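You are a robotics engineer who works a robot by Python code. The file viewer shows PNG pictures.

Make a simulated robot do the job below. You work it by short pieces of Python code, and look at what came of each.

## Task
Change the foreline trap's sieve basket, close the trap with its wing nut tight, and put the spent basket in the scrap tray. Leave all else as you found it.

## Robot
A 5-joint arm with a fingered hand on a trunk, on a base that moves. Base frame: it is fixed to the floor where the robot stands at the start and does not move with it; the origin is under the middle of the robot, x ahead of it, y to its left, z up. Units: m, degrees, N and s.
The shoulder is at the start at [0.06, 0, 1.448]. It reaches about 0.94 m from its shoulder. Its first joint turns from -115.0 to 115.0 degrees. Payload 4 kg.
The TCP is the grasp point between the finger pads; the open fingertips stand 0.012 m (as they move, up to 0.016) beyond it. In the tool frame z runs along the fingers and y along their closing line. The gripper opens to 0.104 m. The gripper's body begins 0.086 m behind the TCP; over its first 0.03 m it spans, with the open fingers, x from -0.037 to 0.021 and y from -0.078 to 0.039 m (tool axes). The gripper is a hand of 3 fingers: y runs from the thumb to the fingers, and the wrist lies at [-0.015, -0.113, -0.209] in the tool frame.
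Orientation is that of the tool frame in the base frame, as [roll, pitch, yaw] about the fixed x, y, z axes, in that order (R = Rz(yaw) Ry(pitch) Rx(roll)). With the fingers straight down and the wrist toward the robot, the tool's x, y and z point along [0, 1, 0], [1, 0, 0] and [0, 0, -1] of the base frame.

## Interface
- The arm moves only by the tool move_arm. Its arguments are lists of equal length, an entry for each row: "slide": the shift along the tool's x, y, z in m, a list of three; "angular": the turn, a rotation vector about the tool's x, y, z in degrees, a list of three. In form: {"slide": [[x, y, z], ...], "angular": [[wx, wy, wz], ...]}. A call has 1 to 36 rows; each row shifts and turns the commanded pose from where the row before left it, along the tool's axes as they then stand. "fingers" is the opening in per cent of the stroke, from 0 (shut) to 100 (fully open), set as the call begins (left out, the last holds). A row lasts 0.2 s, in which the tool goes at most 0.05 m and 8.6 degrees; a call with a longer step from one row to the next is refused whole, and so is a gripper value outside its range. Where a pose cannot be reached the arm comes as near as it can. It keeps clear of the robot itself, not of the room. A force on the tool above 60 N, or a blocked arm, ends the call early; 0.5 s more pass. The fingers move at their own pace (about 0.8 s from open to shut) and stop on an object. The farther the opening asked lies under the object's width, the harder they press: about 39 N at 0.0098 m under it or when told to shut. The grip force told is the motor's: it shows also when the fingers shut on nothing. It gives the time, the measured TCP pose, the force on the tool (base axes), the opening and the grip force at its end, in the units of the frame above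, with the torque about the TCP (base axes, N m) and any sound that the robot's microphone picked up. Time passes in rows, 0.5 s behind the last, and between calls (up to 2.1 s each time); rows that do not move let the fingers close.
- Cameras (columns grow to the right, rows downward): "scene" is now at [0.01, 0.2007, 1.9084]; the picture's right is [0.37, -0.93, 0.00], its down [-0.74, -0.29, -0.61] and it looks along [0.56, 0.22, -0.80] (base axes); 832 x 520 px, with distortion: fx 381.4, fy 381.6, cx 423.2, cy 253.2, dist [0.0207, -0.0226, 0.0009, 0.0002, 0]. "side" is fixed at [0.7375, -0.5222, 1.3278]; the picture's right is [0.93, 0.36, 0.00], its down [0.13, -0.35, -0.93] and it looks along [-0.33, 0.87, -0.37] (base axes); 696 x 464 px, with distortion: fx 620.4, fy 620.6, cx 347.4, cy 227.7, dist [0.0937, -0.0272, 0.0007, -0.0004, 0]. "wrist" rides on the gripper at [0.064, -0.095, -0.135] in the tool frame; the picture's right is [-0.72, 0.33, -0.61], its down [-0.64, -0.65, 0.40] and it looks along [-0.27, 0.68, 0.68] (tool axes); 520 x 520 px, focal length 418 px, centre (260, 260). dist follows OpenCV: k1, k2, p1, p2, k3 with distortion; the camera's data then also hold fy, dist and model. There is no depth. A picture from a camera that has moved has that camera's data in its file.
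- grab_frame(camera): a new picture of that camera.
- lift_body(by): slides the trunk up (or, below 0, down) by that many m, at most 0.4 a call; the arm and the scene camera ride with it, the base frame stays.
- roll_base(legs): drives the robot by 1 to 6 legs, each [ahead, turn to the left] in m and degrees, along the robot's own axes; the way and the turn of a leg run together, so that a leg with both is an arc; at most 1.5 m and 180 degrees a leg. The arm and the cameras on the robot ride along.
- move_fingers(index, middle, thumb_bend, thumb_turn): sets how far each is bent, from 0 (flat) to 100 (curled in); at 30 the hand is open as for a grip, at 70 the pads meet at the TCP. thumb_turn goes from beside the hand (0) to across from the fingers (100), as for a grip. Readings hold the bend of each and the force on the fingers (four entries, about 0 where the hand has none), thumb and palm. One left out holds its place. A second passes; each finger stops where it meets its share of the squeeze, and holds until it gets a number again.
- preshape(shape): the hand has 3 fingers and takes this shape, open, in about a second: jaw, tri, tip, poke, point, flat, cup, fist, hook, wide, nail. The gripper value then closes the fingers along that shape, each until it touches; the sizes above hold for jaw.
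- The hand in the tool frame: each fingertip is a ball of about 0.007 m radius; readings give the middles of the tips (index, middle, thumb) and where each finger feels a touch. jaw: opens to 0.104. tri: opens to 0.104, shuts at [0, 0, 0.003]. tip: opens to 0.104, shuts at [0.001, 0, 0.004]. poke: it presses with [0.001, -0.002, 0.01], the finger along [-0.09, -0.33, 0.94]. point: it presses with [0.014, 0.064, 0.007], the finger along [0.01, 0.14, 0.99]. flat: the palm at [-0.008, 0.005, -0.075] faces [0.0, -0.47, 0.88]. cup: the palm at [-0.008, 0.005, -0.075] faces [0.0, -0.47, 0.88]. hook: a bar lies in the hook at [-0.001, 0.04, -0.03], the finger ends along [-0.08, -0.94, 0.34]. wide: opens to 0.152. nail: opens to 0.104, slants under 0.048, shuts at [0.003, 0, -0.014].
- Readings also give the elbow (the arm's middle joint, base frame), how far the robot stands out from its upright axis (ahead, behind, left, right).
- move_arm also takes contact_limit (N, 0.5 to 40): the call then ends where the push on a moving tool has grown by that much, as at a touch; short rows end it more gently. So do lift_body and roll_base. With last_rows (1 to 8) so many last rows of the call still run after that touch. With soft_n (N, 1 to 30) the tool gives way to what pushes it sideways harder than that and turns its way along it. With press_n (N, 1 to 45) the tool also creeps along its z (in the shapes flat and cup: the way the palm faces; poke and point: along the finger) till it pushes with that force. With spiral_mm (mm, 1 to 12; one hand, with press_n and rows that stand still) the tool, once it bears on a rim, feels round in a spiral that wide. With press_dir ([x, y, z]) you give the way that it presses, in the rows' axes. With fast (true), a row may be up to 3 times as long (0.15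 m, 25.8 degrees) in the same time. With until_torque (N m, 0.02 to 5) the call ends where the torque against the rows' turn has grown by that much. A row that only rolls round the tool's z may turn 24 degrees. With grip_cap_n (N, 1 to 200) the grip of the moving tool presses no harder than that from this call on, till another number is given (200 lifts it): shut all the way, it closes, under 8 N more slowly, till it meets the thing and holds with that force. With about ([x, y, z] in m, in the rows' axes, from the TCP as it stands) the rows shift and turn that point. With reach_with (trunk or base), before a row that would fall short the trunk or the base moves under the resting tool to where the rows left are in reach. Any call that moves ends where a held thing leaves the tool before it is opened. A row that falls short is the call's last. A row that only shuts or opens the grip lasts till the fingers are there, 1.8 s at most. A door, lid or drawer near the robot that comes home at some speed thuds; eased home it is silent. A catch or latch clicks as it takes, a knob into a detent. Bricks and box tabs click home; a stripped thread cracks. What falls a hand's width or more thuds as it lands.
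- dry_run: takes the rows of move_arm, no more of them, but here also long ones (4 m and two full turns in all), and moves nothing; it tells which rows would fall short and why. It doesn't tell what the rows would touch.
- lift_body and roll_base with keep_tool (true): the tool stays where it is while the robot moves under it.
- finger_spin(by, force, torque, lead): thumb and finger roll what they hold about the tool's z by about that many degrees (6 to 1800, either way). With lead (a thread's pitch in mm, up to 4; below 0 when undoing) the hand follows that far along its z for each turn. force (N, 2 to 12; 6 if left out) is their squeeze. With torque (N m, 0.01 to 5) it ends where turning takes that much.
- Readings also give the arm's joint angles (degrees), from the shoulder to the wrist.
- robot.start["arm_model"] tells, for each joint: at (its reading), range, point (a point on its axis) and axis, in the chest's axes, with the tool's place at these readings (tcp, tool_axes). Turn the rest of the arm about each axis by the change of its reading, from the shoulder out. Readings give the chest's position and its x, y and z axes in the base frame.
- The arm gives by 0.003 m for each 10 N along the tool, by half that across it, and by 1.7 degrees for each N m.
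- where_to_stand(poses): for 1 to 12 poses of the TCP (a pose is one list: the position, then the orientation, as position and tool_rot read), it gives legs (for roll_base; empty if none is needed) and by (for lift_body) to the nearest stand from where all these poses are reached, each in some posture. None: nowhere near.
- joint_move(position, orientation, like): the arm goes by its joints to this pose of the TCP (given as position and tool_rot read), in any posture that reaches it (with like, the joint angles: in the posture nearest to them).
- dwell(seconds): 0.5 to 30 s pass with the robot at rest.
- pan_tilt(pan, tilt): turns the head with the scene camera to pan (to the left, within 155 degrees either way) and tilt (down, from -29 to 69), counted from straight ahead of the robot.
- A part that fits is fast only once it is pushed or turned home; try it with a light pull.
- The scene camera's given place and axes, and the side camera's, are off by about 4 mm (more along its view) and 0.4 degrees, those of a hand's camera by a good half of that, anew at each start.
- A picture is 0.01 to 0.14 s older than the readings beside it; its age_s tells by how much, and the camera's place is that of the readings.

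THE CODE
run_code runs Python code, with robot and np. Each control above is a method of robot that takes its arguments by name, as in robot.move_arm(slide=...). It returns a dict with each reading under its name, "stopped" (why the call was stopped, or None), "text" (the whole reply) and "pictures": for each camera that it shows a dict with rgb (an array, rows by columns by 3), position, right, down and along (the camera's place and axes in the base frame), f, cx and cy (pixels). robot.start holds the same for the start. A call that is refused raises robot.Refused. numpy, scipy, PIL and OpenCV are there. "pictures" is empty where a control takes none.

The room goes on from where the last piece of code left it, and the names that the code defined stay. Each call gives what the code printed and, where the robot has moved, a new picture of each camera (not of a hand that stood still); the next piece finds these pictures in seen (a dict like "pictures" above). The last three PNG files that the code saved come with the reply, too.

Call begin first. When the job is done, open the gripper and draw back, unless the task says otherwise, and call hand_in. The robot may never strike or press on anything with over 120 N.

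Request:
begin()

```text
The code runs in /workdir/runs/start0.
t: 0.0
position: [0.3342, 0.0189, 1.0195]
tool_rot: [-179.9, -0.3, 90.2]
wrist_force: [-0.4, -0.3, -0.2]
ft_torque: [0.03, 0.04, 0.0]
opening: 0.1035
grasp_force: 0.1
shape: jaw
bend: [30.0, 30.0, 30.0, 97.0]
finger forces: [0.0, 0.0, 0.0, 0.0, 0.0, 0.0]
fingertips: [[0.0059, 0.0572, 0.0026], [-0.011, 0.059, 0.004], [0.0003, -0.0589, 0.0021]]
joint angles: [-0.7, 67.3, 0.0, 146.5, 0.0, -70.9, 0.6]
elbow: [0.3868, 0.0051, 1.5449]
trunk travel left (down, up): [-0.961, 0.029]
robot x, y, heading: [0.0009, 0.0009, 0.1]
stands out: [0.457, 0.286, 0.326, 0.326]
chest position: [-0.0003, 0.0005, 1.4478]
chest axes: [[1.0, 0.0, 0.0], [0.0, 1.0, -0.0001], [0.0, 0.0001, 1.0]]
head pan, tilt: [21.6, 52.8]
at 0 s; pictures: scene, wrist, side
```

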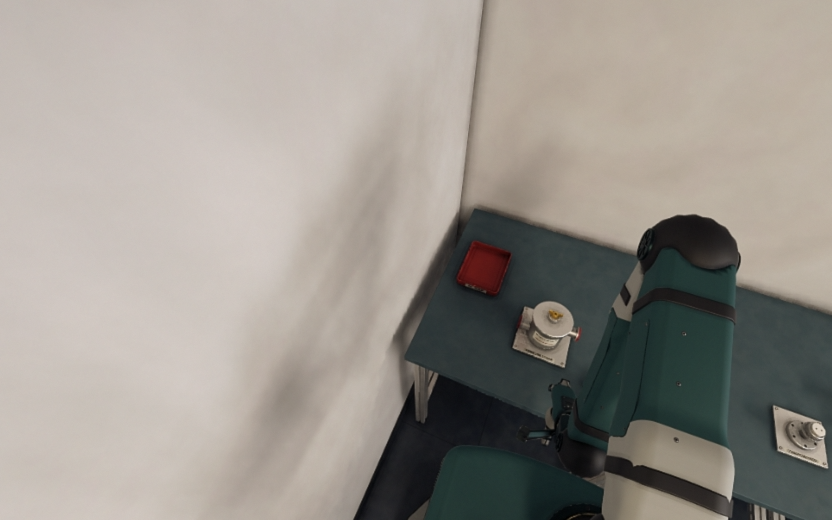

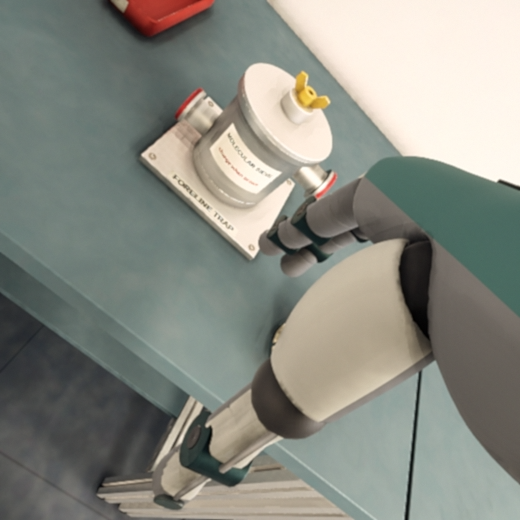

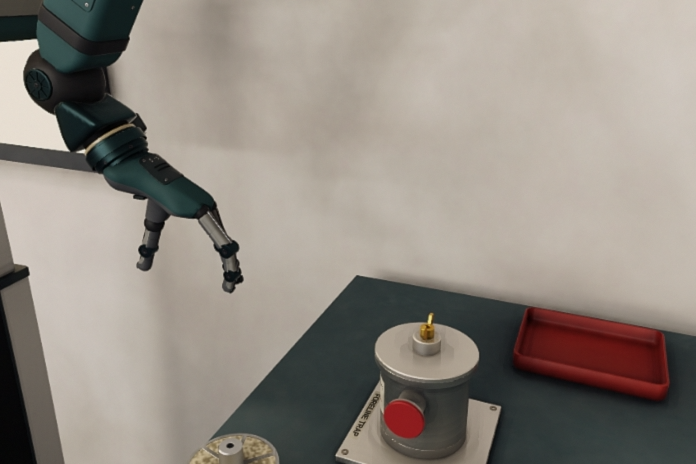

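```python
import pprint
from PIL import Image
s=robot.start
for k,v in s.items():
    if k!='pictures': print(k, v)
for k,p in s['pictures'].items():
    print(k,{a:b for a,b in p.items() if a!='rgb'})
def save(rgb,name,box=None,scale=1):
    im=Image.fromarray(np.asarray(rgb).astype(np.uint8))
    if box: im=im.crop(box)
    if scale!=1: im=im.resize((int(im.width*scale),int(im.height*scale)),Image.LANCZOS)
    im.save(name)
save(s['pictures']['scene']['rgb'],'a.png',(400,180,832,520),3)
save(s['pictures']['side']['rgb'],'b.png',(160,264,696,464),2.5)
save(s['pictures']['wrist']['rgb'],'c.png',(100,0,400,300),3.5)
```

```text
stopped None
text t: 0.0
position: [0.3342, 0.0189, 1.0195]
tool_rot: [-179.9, -0.3, 90.2]
wrist_force: [-0.4, -0.3, -0.2]
ft_torque: [0.03, 0.04, 0.0]
opening: 0.1035
grasp_force: 0.1
shape: jaw
bend: [30.0, 30.0, 30.0, 97.0]
finger forces: [0.0, 0.0, 0.0, 0.0, 0.0, 0.0]
fingertips: [[0.0059, 0.0572, 0.0026], [-0.011, 0.059, 0.004], [0.0003, -0.0589, 0.0021]]
joint angles: [-0.7, 67.3, 0.0, 146.5, 0.0, -70.9, 0.6]
elbow: [0.3868, 0.0051, 1.5449]
trunk travel left (down, up): [-0.961, 0.029]
robot x, y, heading: [0.0009, 0.0009, 0.1]
stands out: [0.457, 0.286, 0.326, 0.326]
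chest position: [-0.0003, 0.0005, 1.4478]
chest axes: [[1.0, 0.0, 0.0], [0.0, 1.0, -0.0001], [0.0, 0.0001, 1.0]]
head pan, tilt: [21.6, 52.8]
t 0.0
position [0.3342, 0.0189, 1.0195]
tool_rot [-179.9, -0.3, 90.2]
wrist_force [-0.4, -0.3, -0.2]
ft_torque [0.03, 0.04, 0.0]
opening 0.1035
grasp_force 0.1
shape jaw
bend [30.0, 30.0, 30.0, 97.0]
finger forces [0.0, 0.0, 0.0, 0.0, 0.0, 0.0]
fingertips [[0.0059, 0.0572, 0.0026], [-0.011, 0.059, 0.004], [0.0003, -0.0589, 0.0021]]
joint angles [-0.7, 67.3, 0.0, 146.5, 0.0, -70.9, 0.6]
elbow [0.3868, 0.0051, 1.5449]
trunk travel left (down, up) [-0.961, 0.029]
robot x, y, heading [0.0009, 0.0009, 0.1]
stands out [0.457, 0.286, 0.326, 0.326]
chest position [-0.0003, 0.0005, 1.4478]
chest axes [[1.0, 0.0, 0.0], [0.0, 1.0, -0.0001], [0.0, 0.0001, 1.0]]
head pan, tilt [21.6, 52.8]
arm_model {'at': [-0.72, 67.32, 0.0, 146.53, 0.0, -70.86, 0.6], 'range': [[-112.0, 112.0], [-18.0, 155.0], [0.0, 0.0], [2.0, 147.0], [0.0, 0.0], [-115.0, 115.0], [-172.0, 172.0]], 'point': [[0.06, -0.0001, -0.0999], [0.06, -0.0001, 0.0001], [0.1539, 0.0011, 0.0393], [0.3875, 0.004, 0.0964], [0.3553, 0.0036, -0.0186], [0.221, 0.0019, -0.2189], [0.2631, 0.0025, -0.2748]], 'axis': [[0.0, 0.0001, -1.0], [-0.0126, 0.9999, 0.0001], [0.0, 0.0, 0.0], [-0.0126, 0.9999, 0.0001], [0.0, 0.0, 0.0], [-0.0126, 0.9999, 0.0001], [0.6018, 0.0077, -0.7986]], 'slides': [False, False, False, False, False, False, False], 'tcp': [0.3344, 0.0189, -0.428], 'tool_axes': [[-0.0043, 1.0, 0.0064], [1.0, 0.0043, 0.0], [0.0, 0.0064, -1.0]]}
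scene {'position': array([0.01  , 0.2007, 1.9084]), 'right': array([ 3.677e-01, -9.300e-01,  1.000e-04]), 'down': array([-0.7404, -0.2928, -0.6051]), 'along': array([ 0.5627,  0.2224, -0.7962]), 'f': 381.4, 'cx': 423.2, 'cy': 253.2, 'fy': 381.6, 'dist': array([ 0.0207, -0.0226,  0.0009,  0.0002,  0.    ]), 'model': 'radial', 'age_s': 0.039}
wrist {'position': array([0.2392, 0.0825, 1.1558]), 'right': array([ 0.3279, -0.7218,  0.6094]), 'down': array([-0.6501, -0.6405, -0.4089]), 'along': array([ 0.6855, -0.2621, -0.6793]), 'f': 418.1, 'cx': 260.0, 'cy': 260.0, 'age_s': 0.025}
side {'position': array([ 0.7375, -0.5222,  1.3278]), 'right': array([0.9347, 0.3555, 0.    ]), 'down': array([ 0.1317, -0.3462, -0.9289]), 'along': array([-0.3302,  0.8682, -0.3704]), 'f': 620.4, 'cx': 347.4, 'cy': 227.7, 'fy': 620.6, 'dist': array([ 0.0937, -0.0272,  0.0007, -0.0004,  0.    ]), 'model': 'radial', 'age_s': 0.02}
at 0 s; pictures: a.png, b.png, c.png
```

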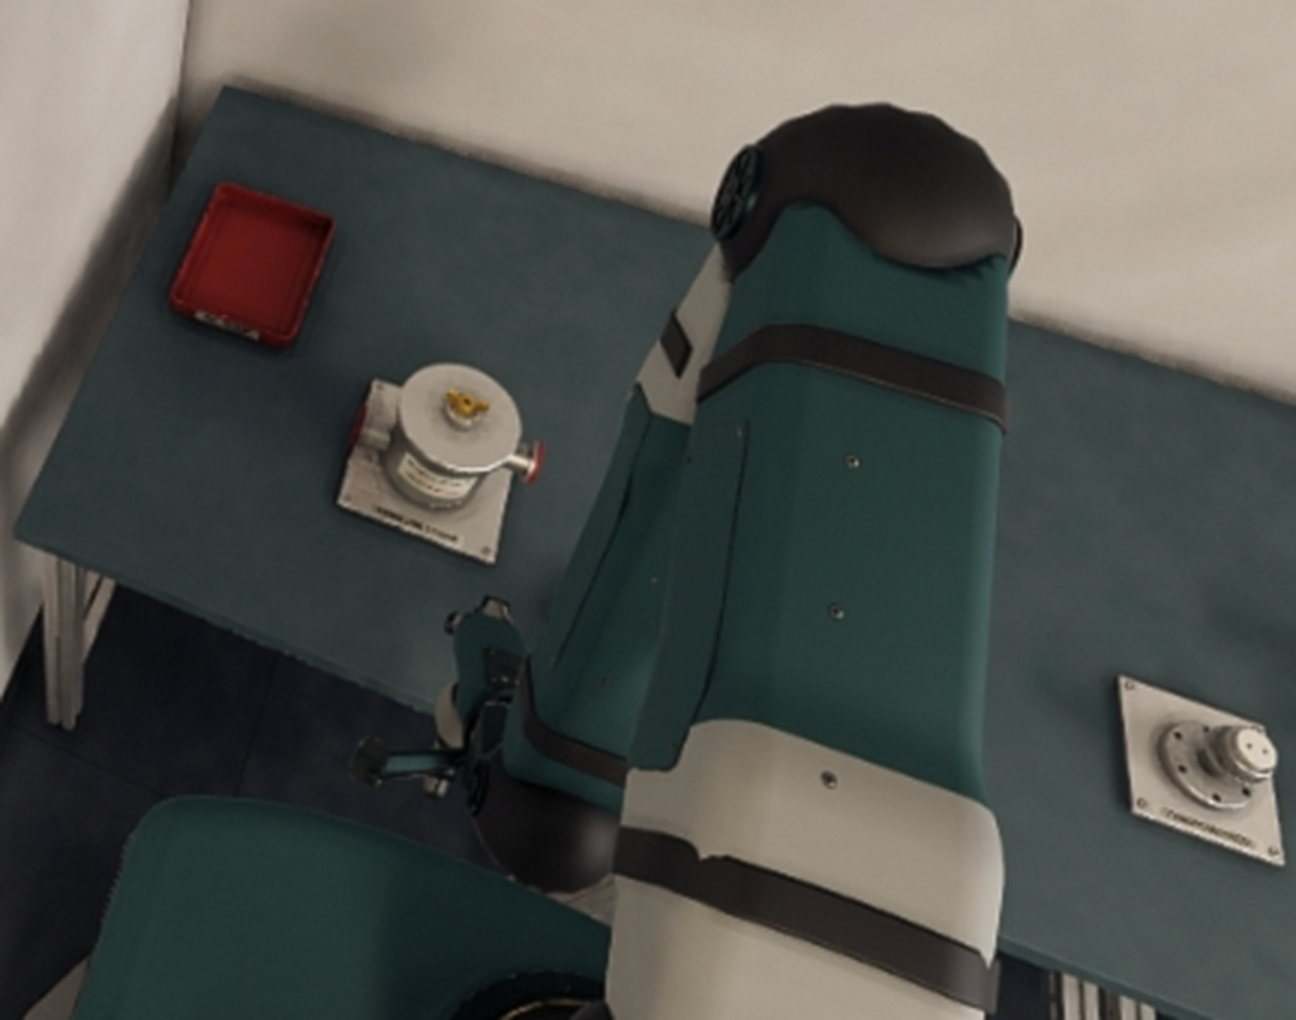

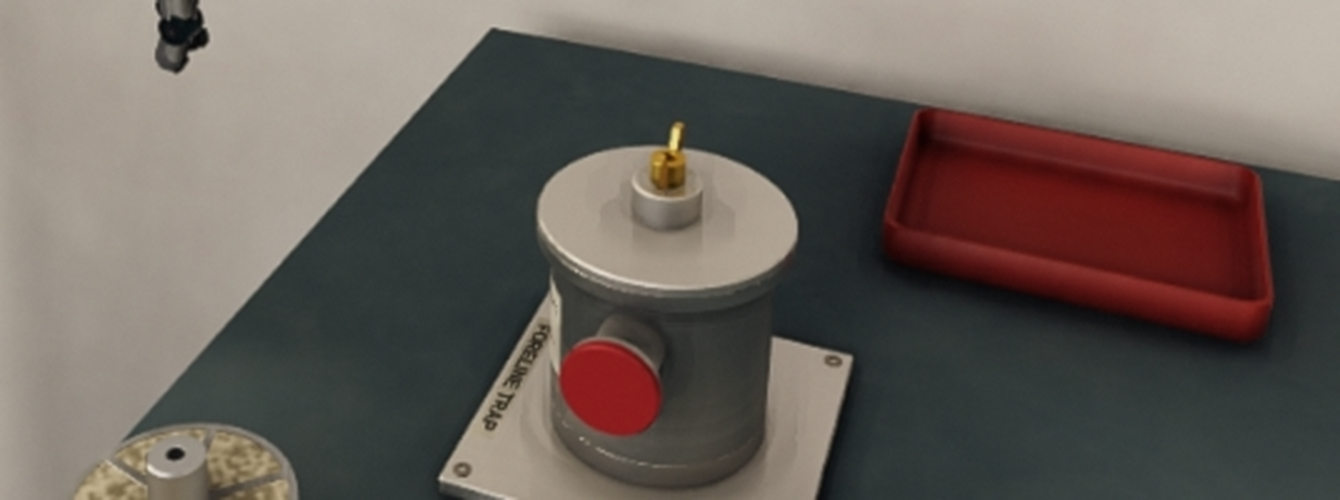

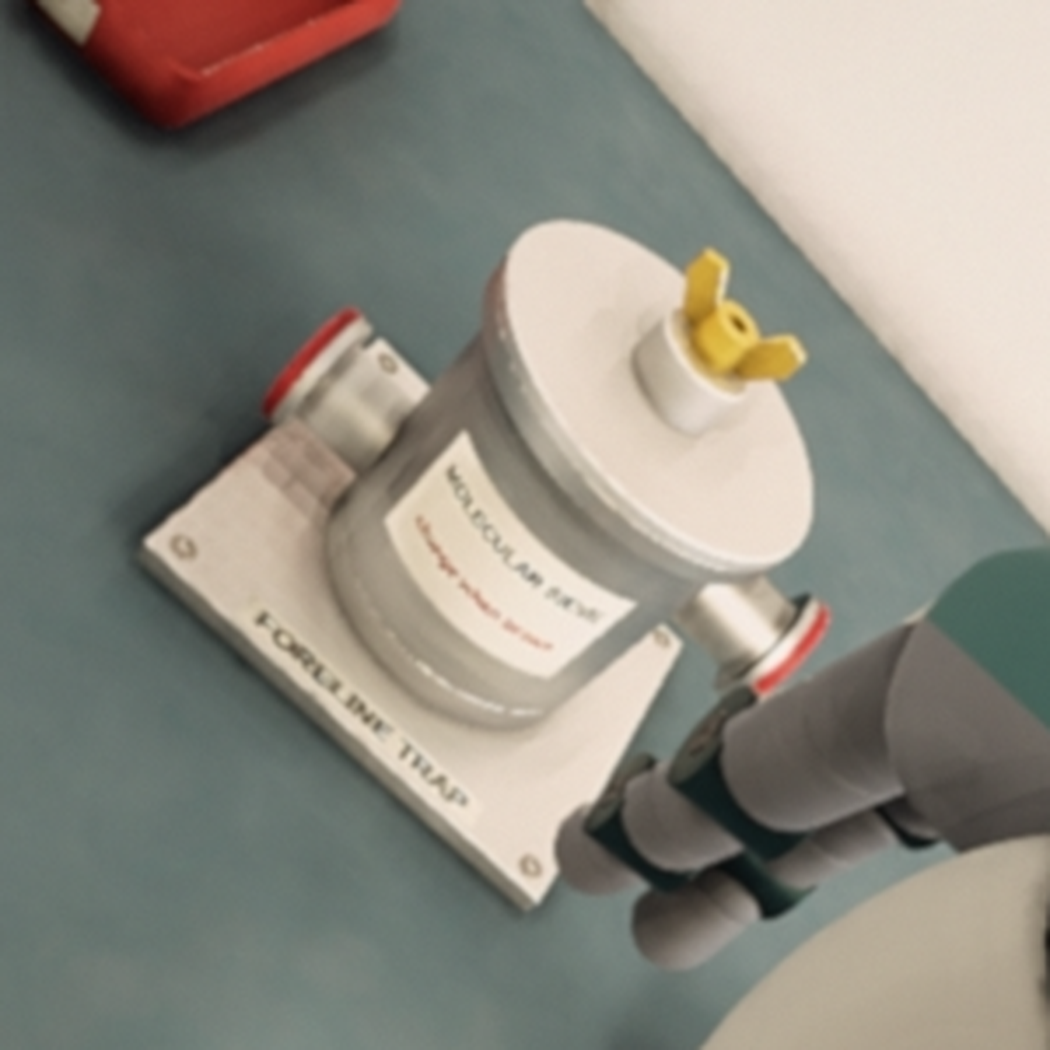

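```python
import cv2
from scipy.spatial.transform import Rotation as Rot
np.set_printoptions(precision=4,suppress=True)
def Kd(p):
    K=np.array([[p['f'],0,p['cx']],[0,p.get('fy',p['f']),p['cy']],[0,0,1.]])
    return K,np.array(p.get('dist',np.zeros(5)),float)
def Rc(p):
    M=np.array([p['right'],p['down'],p['along']],float).T
    U,_,Vt=np.linalg.svd(M); return U@Vt
def ray(p,u,v):
    K,d=Kd(p)
    x=cv2.undistortPoints(np.array([[[u,v]]],float),K,d)[0,0]
    r=Rc(p)@np.array([x[0],x[1],1.]); return np.array(p['position'],float),r/np.linalg.norm(r)
def proj(p,X):
    K,d=Kd(p); X=np.atleast_2d(np.array(X,float))
    Xc=(X-np.array(p['position']))@Rc(p)
    return cv2.projectPoints(Xc,np.zeros(3),np.zeros(3),K,d)[0][:,0,:]
def onz(p,u,v,z):
    o,r=ray(p,u,v); return o+r*(z-o[2])/r[2]
def tri(obs):
    A=np.zeros((3,3));b=np.zeros(3);rs=[]
    for p,u,v in obs:
        o,r=ray(p,u,v);M=np.eye(3)-np.outer(r,r);A+=M;b+=M@o;rs.append((o,M))
    X=np.linalg.solve(A,b)
    return X,[round(float(np.linalg.norm(M@(X-o))),4) for o,M in rs]
P0=s['pictures']
print('nut',tri([(P0['scene'],400+467/3,180+402/3),(P0['side'],160+668/2.5,264+155/2.5),(P0['wrist'],100+738/3.5,323/3.5)]))
print('plate FR screw',tri([(P0['scene'],400+486/3,180+551/3),(P0['side'],160+462/2.5,264+469/2.5),(P0['wrist'],100+530/3.5,865/3.5)]))
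print('plate BL screw',tri([(P0['scene'],400+381/3,180+387/3),(P0['wrist'],100+388/3.5,362/3.5)]))
print('plate FL screw',tri([(P0['scene'],400+347/3,180+498/3),(P0['wrist'],100+182/3.5,547/3.5)]))
print('table corner',tri([(P0['scene'],400+16/3,180+535/3),(P0['side'],160+493/2.5,264+28/2.5)]))
r=robot.pan_tilt(pan=-25,tilt=55); print(r['text'])
```

```text
nut (array([0.6087, 0.0483, 0.9856]), [0.0056, 0.003, 0.0046])
plate FR screw (array([ 0.5415, -0.0172,  0.8535]), [0.0063, 0.0021, 0.006])
plate BL screw (array([0.6601, 0.1137, 0.8726]), [0.0017, 0.0017])
plate FL screw (array([0.5293, 0.1172, 0.8742]), [0.0032, 0.0032])
table corner (array([0.3957, 0.4101, 0.8383]), [0.006, 0.006])
t: 1.5
position: [0.3342, 0.0189, 1.0195]
tool_rot: [-179.9, -0.3, 90.2]
wrist_force: [-0.5, -0.1, -0.3]
ft_torque: [-0.03, -0.01, -0.01]
opening: 0.1035
grasp_force: 0.0
shape: jaw
bend: [30.0, 30.0, 30.0, 97.0]
finger forces: [0.1, 0.0, 0.0, 0.0, 0.1, 0.0]
fingertips: [[0.0059, 0.0572, 0.0026], [-0.011, 0.059, 0.004], [0.0003, -0.0589, 0.0021]]
joint angles: [-0.7, 67.3, 0.0, 146.5, 0.0, -70.9, 0.6]
elbow: [0.3868, 0.0051, 1.5449]
trunk travel left (down, up): [-0.961, 0.029]
robot x, y, heading: [0.0009, 0.0009, 0.1]
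stands out: [0.457, 0.286, 0.326, 0.326]
chest position: [-0.0004, 0.0005, 1.4478]
chest axes: [[1.0, 0.0, 0.0], [0.0, 1.0, -0.0001], [0.0, 0.0001, 1.0]]
head pan, tilt: [-24.9, 54.9]
at 2 s; pictures: scene, wrist, side
```

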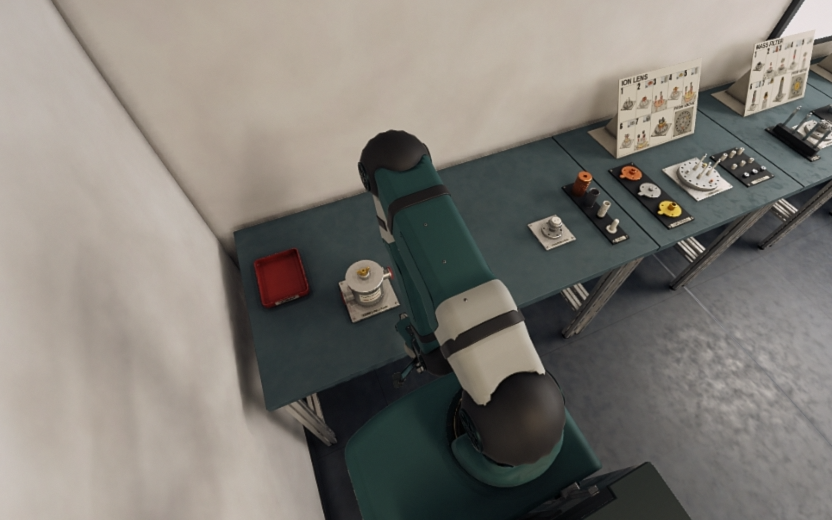

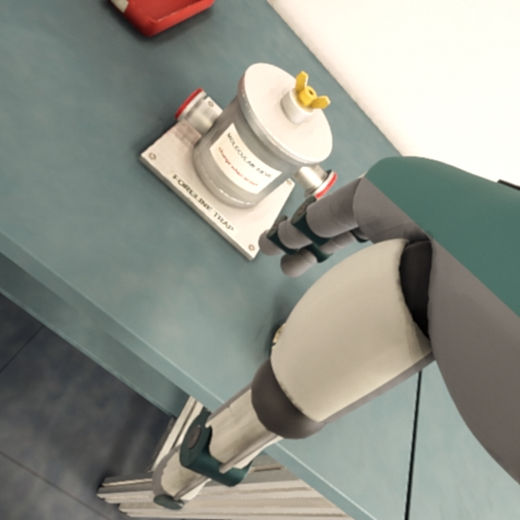

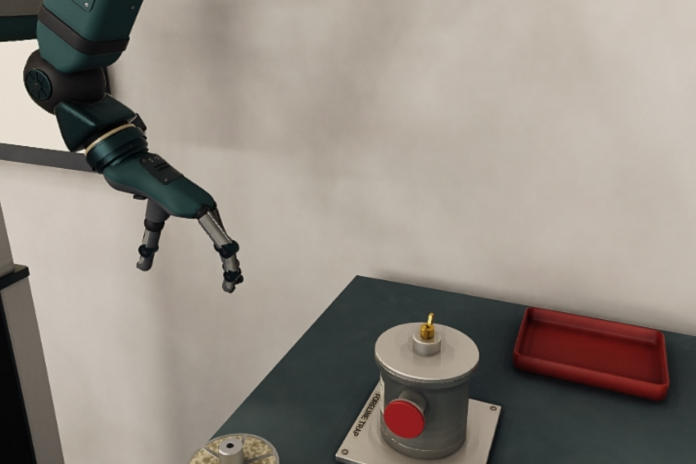

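```python
AM=s['arm_model']
def fk(q):
    Rm=np.eye(3);t=np.zeros(3)
    for i in range(7):
        a=np.array(AM['axis'][i],float)
        if np.linalg.norm(a)<0.5: continue
        a/=np.linalg.norm(a);p=np.array(AM['point'][i])
        Ri=Rot.from_rotvec(a*np.radians(q[i]-AM['at'][i])).as_matrix()
        t=t+Rm@(p-Ri@p);Rm=Rm@Ri
    return Rm@np.array(AM['tcp'])+t, Rm@np.array(AM['tool_axes']).T
p,Rm=fk([0,67.32,0,146.53,0,-70.86,0]);print(p,Rm,Rot.from_matrix(Rm).as_euler('xyz',degrees=True))
cur=r
def Rt(rd): return Rot.from_euler('xyz',rd['tool_rot'],degrees=True).as_matrix()
def show(r,keys=('t','position','tool_rot','wrist_force','ft_torque','opening','grasp_force','finger forces','joint angles')):
    print('stopped:',r['stopped'],'|',' '.join(f"{k}={r[k]}" for k in keys if k in r))
    extra=[l for l in r['text'].split('\n') if l.split(':')[0] not in s]
    if extra: print('   ',extra)
LAT=0.0155
def Rdown(pos,rd=None):
    rd=rd or cur
    c=np.array(rd['chest position']);ax=np.array(rd['chest axes'][0])
    sh=c[:2]+0.06*ax[:2]
    d=np.array(pos[:2])-sh
    phi=np.arctan2(d[1],d[0])-np.arcsin(LAT/np.linalg.norm(d))
    return Rot.from_euler('xyz',[180,0,90+np.degrees(phi)],degrees=True).as_matrix()
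def rows(p0,R0,pts):
    sl=[];an=[]
    for p1,R1 in pts:
        sl.append((R0.T@(p1-p0)).tolist());an.append(np.degrees(Rot.from_matrix(R0.T@R1).as_rotvec()).tolist());p0,R0=p1,R1
    return sl,an
def plan(pos,R1=None,step=0.03,astep=5,n=None):
    p0=np.array(cur['position']);R0=Rt(cur);pos=np.array(pos,float)
    Re=Rdown(pos) if R1 is None else R1
    rv=Rot.from_matrix(R0.T@Re).as_rotvec()
    n=n or int(max(1,np.ceil(np.linalg.norm(pos-p0)/step),np.ceil(np.degrees(np.linalg.norm(rv))/astep)))
    pts=[]
    err=Rot.from_matrix(Rdown(p0).T@R0).as_rotvec()
    for i in range(1,n+1):
        p=p0+(pos-p0)*i/n
        Ri=Rdown(p)@Rot.from_rotvec(err*(1-i/n)).as_matrix() if R1 is None else R0@Rot.from_rotvec(rv*i/n).as_matrix()
        pts.append((p,Ri))
    return rows(p0,R0,pts)
def go(pos,R1=None,step=0.03,astep=5,n=None,quiet=False,**kw):
    global cur
    sl,an=plan(pos,R1,step,astep,n)
    cur=robot.move_arm(slide=sl,angular=an,**kw)
    if not quiet: show(cur)
    return cur
sl,an=plan([0.40,0.02,1.12]);print(robot.dry_run(slide=sl,angular=an)['text'])
go([0.40,0.02,1.12])
```

```text
[ 0.3345  0.0151 -0.4281] [[-0.0001  1.      0.0001]
 [ 1.      0.0001  0.0001]
 [ 0.0001  0.     -1.    ]] [179.9977  -0.0056  90.0055]
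would fall short: row 1, 2, 3, 4, 5 (row 1: joint 3 at its end (1 is at the shoulder); short by 0.019 m and 0.0 degrees; the last pose is in reach with the trunk moved by -0.7 m; with reach_with the robot looks for a place from which the rows are in reach)
fingertips at the last pose, as now bent (base frame): [[0.458, 0.027, 1.117], [0.459, 0.01, 1.116], [0.341, 0.019, 1.118]]
stopped: None | t=2.0 position=[0.3371, 0.0196, 1.024] tool_rot=[-179.9, -0.3, 90.3] wrist_force=[-0.4, -0.8, 0.3] ft_torque=[0.0, -0.02, 0.01] opening=0.1035 grasp_force=0.1 finger forces=[0.1, 0.0, 0.1, 0.0, 0.0, 0.0] joint angles=[-0.8, 66.1, 0.0, 146.7, 0.0, -69.8, 0.7]
    ['out of reach, approached as far as the arm can: row 1 (row 1: joint 3 at its end (1 is at the shoulder); short by 0.018 m and 0.0 degrees)', "joints allow a turn about the tool's z of: [0.0, 0.0]"]
at 2 s; pictures: scene, wrist, side
```

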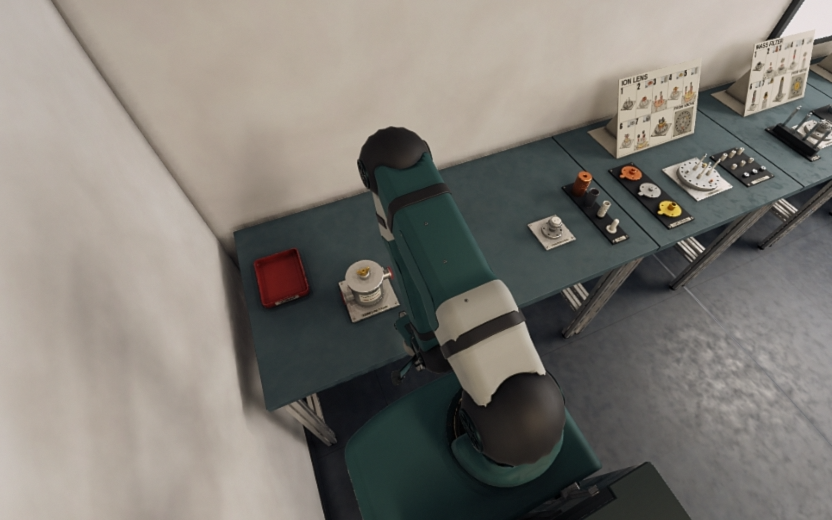

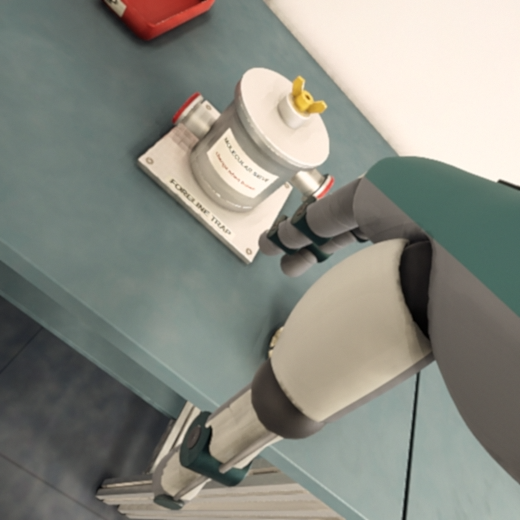

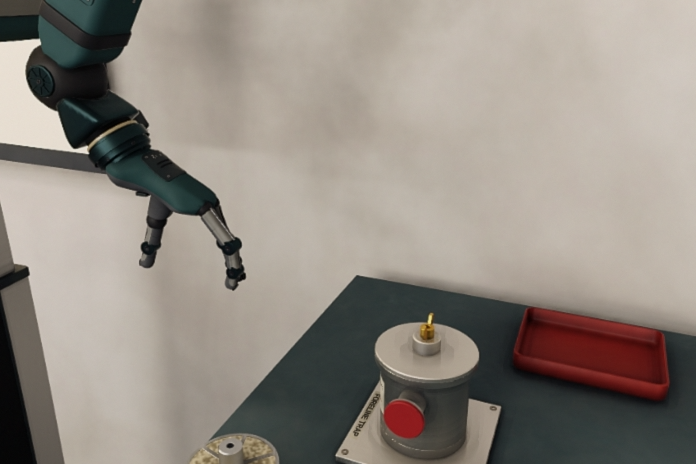

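```python
go([0.44,0.02,1.05])
go([0.47,0.0,1.12])
go([0.44,-0.16,1.12])
go([0.36,-0.29,1.12])
cur=robot.pan_tilt(pan=-12,tilt=58)
```

```text
stopped: None | t=3.4 position=[0.4425, 0.0182, 1.0493] tool_rot=[180.0, 0.0, 90.5] wrist_force=[0.3, -0.1, -1.0] ft_torque=[-0.01, 0.03, 0.0] opening=0.1036 grasp_force=0.1 finger forces=[0.1, 0.1, 0.0, 0.0, 0.0, 0.1] joint angles=[-0.5, 54.6, 0.0, 136.3, 0.0, -47.9, 0.1]
    ["joints allow a turn about the tool's z of: [0.0, 0.0]"]
stopped: None | t=4.4 position=[0.4669, 0.0001, 1.1209] tool_rot=[179.9, -0.1, 87.9] wrist_force=[-0.6, -0.3, 0.2] ft_torque=[0.03, -0.02, 0.02] opening=0.1036 grasp_force=0.1 finger forces=[0.1, 0.0, 0.0, 0.1, 0.0, 0.0] joint angles=[2.0, 40.1, 0.0, 138.5, 0.0, -35.7, 0.1]
    ["joints allow a turn about the tool's z of: [0.0, 0.0]"]
stopped: None | t=6.1 position=[0.4417, -0.1586, 1.1183] tool_rot=[-179.9, -0.1, 65.1] wrist_force=[0.3, 0.3, -0.7] ft_torque=[-0.03, -0.02, -0.03] opening=0.1036 grasp_force=0.1 finger forces=[0.0, 0.0, 0.1, 0.1, 0.0, 0.0] joint angles=[24.7, 40.4, 0.0, 137.3, 0.0, -34.6, 0.2]
    ["joints allow a turn about the tool's z of: [0.0, 0.0]"]
stopped: None | t=7.7 position=[0.36, -0.2906, 1.1212] tool_rot=[179.9, 0.0, 43.7] wrist_force=[-1.2, -0.4, -0.3] ft_torque=[0.02, 0.0, -0.01] opening=0.1036 grasp_force=0.0 finger forces=[0.0, 0.0, 0.1, 0.0, 0.0, 0.0] joint angles=[46.2, 40.2, 0.0, 136.7, 0.0, -33.9, 0.1]
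    ["joints allow a turn about the tool's z of: [0.0, 0.0]"]
at 9 s; pictures: scene, wrist, side
```

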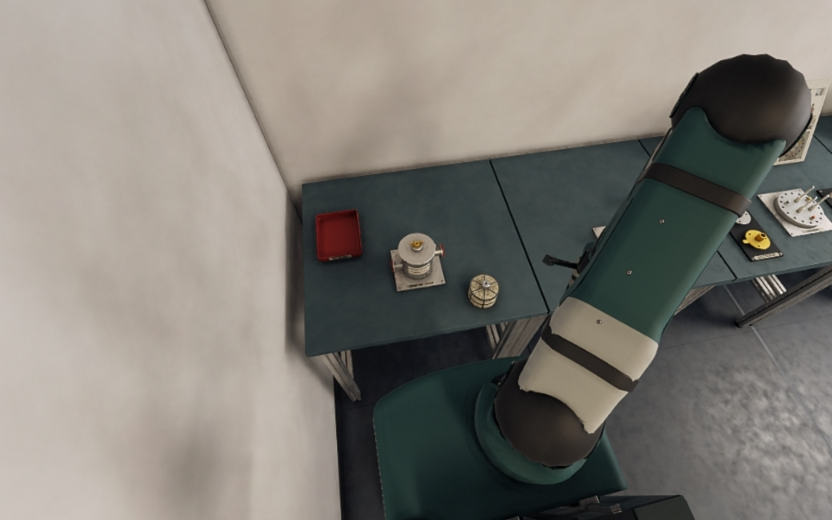

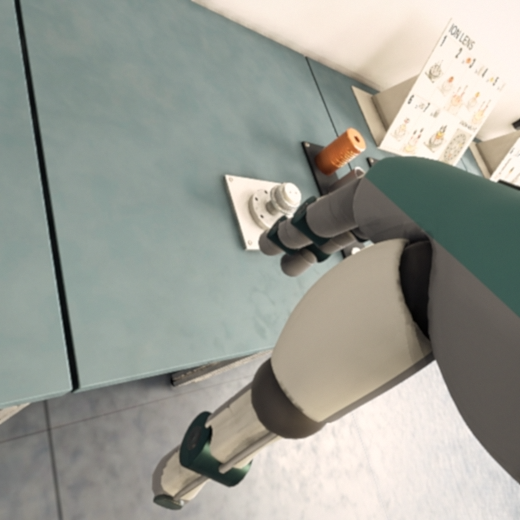

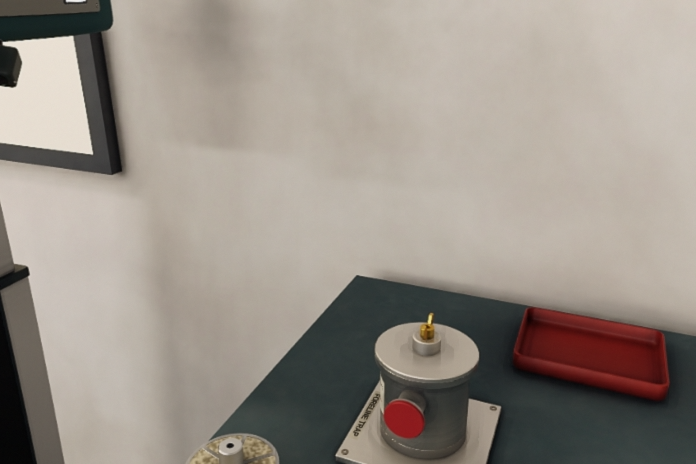

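```python
S1=dict(seen)
save(seen['scene']['rgb'],'a.png',(295,170,535,350),5)
save(seen['side']['rgb'],'b.png',(320,290,520,464),5)
print({a:b for a,b in seen['scene'].items() if a!='rgb'})
print(cur['text'])
```

```text
{'position': array([0.0082, 0.1584, 1.9019]), 'right': array([-0.2081, -0.9781,  0.    ]), 'down': array([-0.8289,  0.1763, -0.5309]), 'along': array([ 0.5193, -0.1105, -0.8474]), 'f': 381.4, 'cx': 423.2, 'cy': 253.2, 'fy': 381.6, 'dist': array([ 0.0207, -0.0226,  0.0009,  0.0002,  0.    ]), 'model': 'radial', 'age_s': 0.024}
t: 8.8
position: [0.3582, -0.2914, 1.1205]
tool_rot: [179.9, 0.1, 43.7]
wrist_force: [-0.4, 0.0, 1.3]
ft_torque: [0.01, 0.02, -0.02]
opening: 0.1036
grasp_force: 0.1
shape: jaw
bend: [30.0, 30.0, 30.0, 97.0]
finger forces: [0.0, 0.1, 0.1, 0.1, 0.0, 0.0]
fingertips: [[0.0059, 0.0572, 0.0026], [-0.011, 0.059, 0.004], [0.0003, -0.0589, 0.0021]]
joint angles: [46.3, 40.2, 0.0, 136.8, 0.0, -34.0, 0.0]
elbow: [0.2312, -0.1794, 1.6818]
trunk travel left (down, up): [-0.961, 0.029]
robot x, y, heading: [0.0009, 0.0009, 0.1]
stands out: [0.415, 0.286, 0.326, 0.36]
chest position: [-0.0004, 0.0004, 1.4478]
chest axes: [[1.0, 0.0, 0.0], [0.0, 1.0, 0.0], [0.0, 0.0, 1.0]]
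head pan, tilt: [-12.0, 57.9]
at 9 s; pictures: a.png, b.png
```

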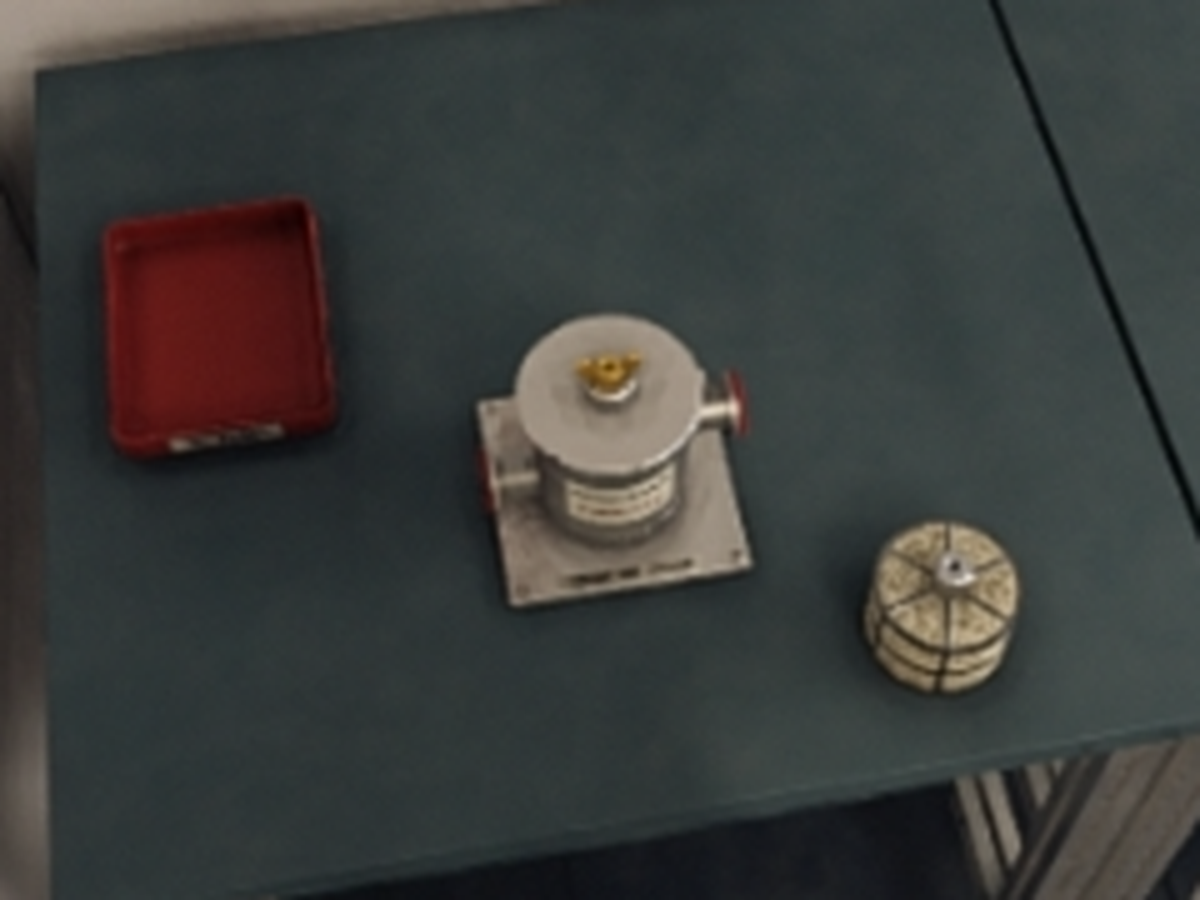

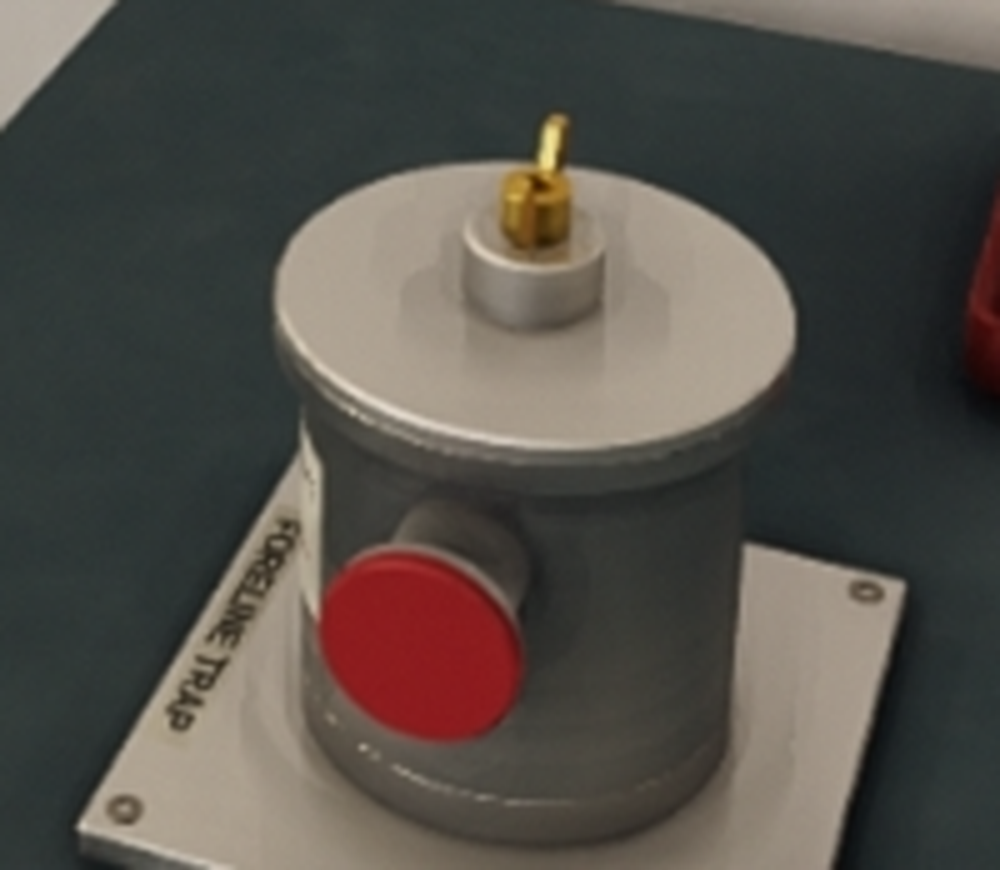

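```python
def go(pos,R1=None,step=0.03,astep=5,n=None,quiet=False,rest=3,**kw):
    global cur
    sl,an=plan(pos,R1,step,astep,n)
    sl+= [[0,0,0]]*rest; an+=[[0,0,0]]*rest
    cur=robot.move_arm(slide=sl,angular=an,**kw)
    if not quiet: show(cur)
    return cur
def pic(c): 
    r=robot.grab_frame(camera=c); return r['pictures'][c]
V={}
go([0.43,-0.17,1.10]); V['a']=(pic('wrist'),pic('side'),cur)
go([0.42,-0.06,1.06]); V['b']=(pic('wrist'),pic('side'),cur)
go([0.50,0.0,1.07]); V['c']=(pic('wrist'),pic('side'),cur)
go([0.60,0.05,1.07]); V['d']=(pic('wrist'),pic('side'),cur)
go([0.52,0.13,1.07]); V['e']=(pic('wrist'),pic('side'),cur)
def tile(ims,name,cols=2,scale=1):
    h,w=ims[0].shape[:2];rows_=(len(ims)+cols-1)//cols
    T=np.zeros((h*rows_,w*cols,3),np.uint8)
    for i,m in enumerate(ims): T[i//cols*h:(i//cols+1)*h,i%cols*w:(i%cols+1)*w]=m
    save(T,name,None,scale)
tile([V[k][0]['rgb'] for k in 'abcde'],'a.png',3)
```

```text
stopped: None | t=10.7 position=[0.4321, -0.1697, 1.1014] tool_rot=[-179.9, -0.1, 63.4] wrist_force=[0.8, -0.5, 0.2] ft_torque=[0.0, 0.01, -0.01] opening=0.1036 grasp_force=0.0 finger forces=[0.0, 0.1, 0.1, 0.0, 0.0, 0.0] joint angles=[26.6, 44.0, 0.0, 136.8, 0.0, -37.7, 0.1]
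    ['mean force: [0.2, 0.24, 0.15]', "joints allow a turn about the tool's z of: [0.0, 0.0]"]
stopped: None | t=12.2 position=[0.4205, -0.0612, 1.0599] tool_rot=[-179.9, -0.1, 77.8] wrist_force=[-1.0, 0.2, 0.0] ft_torque=[0.01, 0.0, 0.01] opening=0.1036 grasp_force=0.0 finger forces=[0.1, 0.0, 0.0, 0.0, 0.0, 0.1] joint angles=[12.0, 52.8, 0.0, 139.8, 0.0, -49.5, 0.3]
    ['mean force: [-0.1, 0.26, -0.19]', "joints allow a turn about the tool's z of: [0.0, 0.0]"]
stopped: None | t=13.8 position=[0.5001, 0.0002, 1.0685] tool_rot=[179.9, 0.0, 88.0] wrist_force=[0.3, 0.5, 0.7] ft_torque=[0.0, 0.02, -0.02] opening=0.1036 grasp_force=0.1 finger forces=[0.0, 0.0, 0.0, 0.0, 0.1, 0.0] joint angles=[2.0, 50.9, 0.0, 129.0, 0.0, -37.0, 0.0]
    ['mean force: [0.24, 0.31, 0.05]', "joints allow a turn about the tool's z of: [0.0, 0.0]"]
stopped: None | t=15.3 position=[0.6009, 0.0508, 1.0701] tool_rot=[179.8, 0.1, 93.7] wrist_force=[0.1, -0.6, -0.2] ft_torque=[0.01, -0.03, 0.01] opening=0.1036 grasp_force=0.0 finger forces=[0.0, 0.1, 0.0, 0.0, 0.0, 0.0] joint angles=[-3.7, 54.8, 0.0, 110.0, 0.0, -22.0, -0.1]
    ['mean force: [0.1, 0.37, -0.22]', "joints allow a turn about the tool's z of: [0.0, 0.0]"]
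stopped: None | t=16.9 position=[0.5195, 0.1304, 1.0707] tool_rot=[-179.9, -0.2, 103.7] wrist_force=[-0.3, -0.7, 0.5] ft_torque=[-0.05, -0.01, 0.0] opening=0.1036 grasp_force=0.0 finger forces=[0.1, 0.0, 0.0, 0.0, 0.0, 0.0] joint angles=[-14.0, 51.8, 0.0, 122.0, 0.0, -30.6, 0.3]
    ['mean force: [-0.18, 0.39, 0.01]', "joints allow a turn about the tool's z of: [0.0, 0.0]"]
at 17 s; pictures: scene, wrist, side, a.png
```

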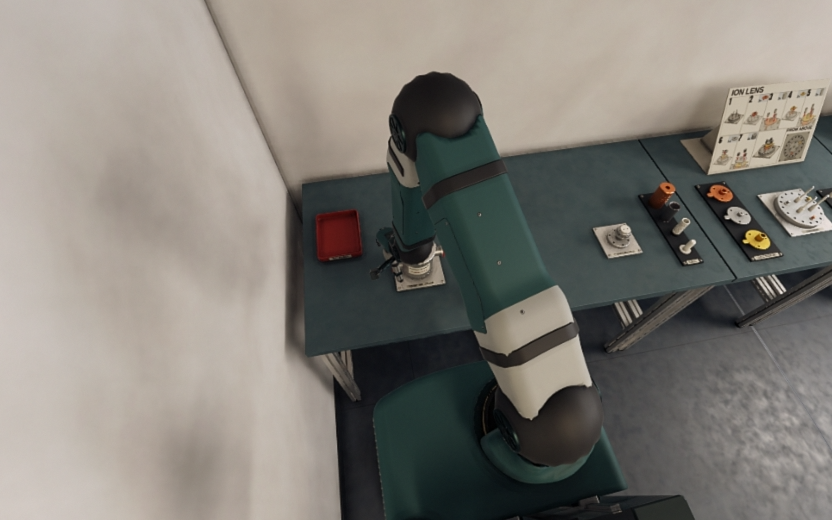

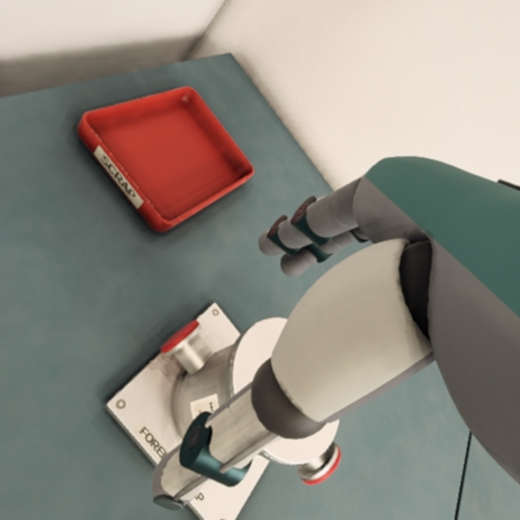

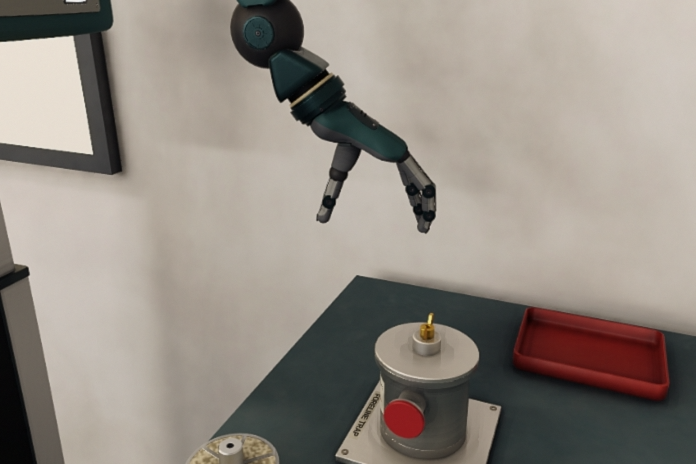

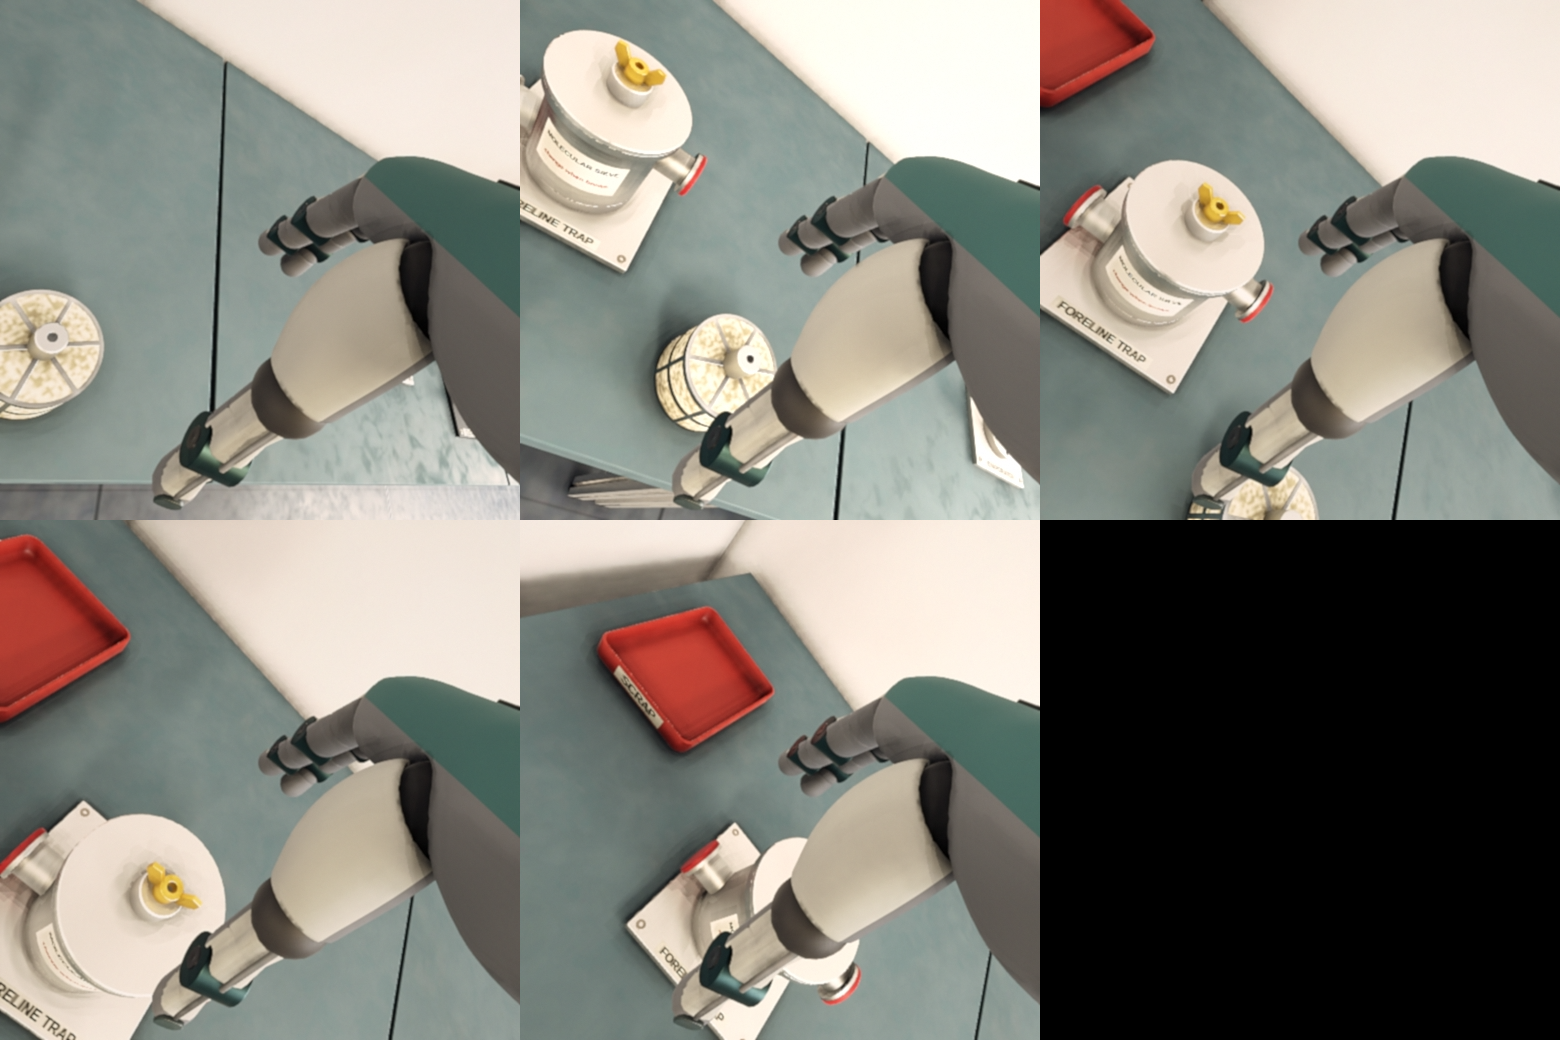

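```python
from PIL import ImageDraw
def zoom(p,cu,cv,half=40,scale=8,marks=None,grid=10):
    rgb=p['rgb'] if isinstance(p,dict) else p
    cu,cv=int(round(cu)),int(round(cv))
    im=Image.fromarray(np.asarray(rgb).astype(np.uint8)).crop((cu-half,cv-half,cu+half,cv+half)).resize((2*half*scale,2*half*scale),Image.BICUBIC)
    d=ImageDraw.Draw(im)
    f=lambda u,v:((u-(cu-half)+0.5)*scale,(v-(cv-half)+0.5)*scale)
    for u in range((cu-half)//grid*grid+grid,cu+half,grid):
        x,_=f(u,0);d.line([x,0,x,8],fill=(0,255,255));d.text((x-8,9),str(u),fill=(0,255,255))
    for v in range((cv-half)//grid*grid+grid,cv+half,grid):
        _,y=f(0,v);d.line([0,y,8,y],fill=(0,255,255));d.text((10,y-5),str(v),fill=(0,255,255))
    if marks is not None:
        for u,v in marks:
            x,y=f(u,v);d.ellipse([x-1.2,y-1.2,x+1.2,y+1.2],fill=(0,0,255))
    return np.array(im)
tile([zoom(P0['wrist'],311,95),zoom(V['b'][0],119,68),zoom(V['c'][0],180,209),zoom(V['d'][0],172,367)],'a.png')
tile([zoom(V['a'][0],52,338),zoom(V['b'][0],230,359),zoom(V['a'][1],230,440),zoom(V['a'][1],428,335)],'b.png')
```

```text
at 17 s; pictures: a.png, b.png
```

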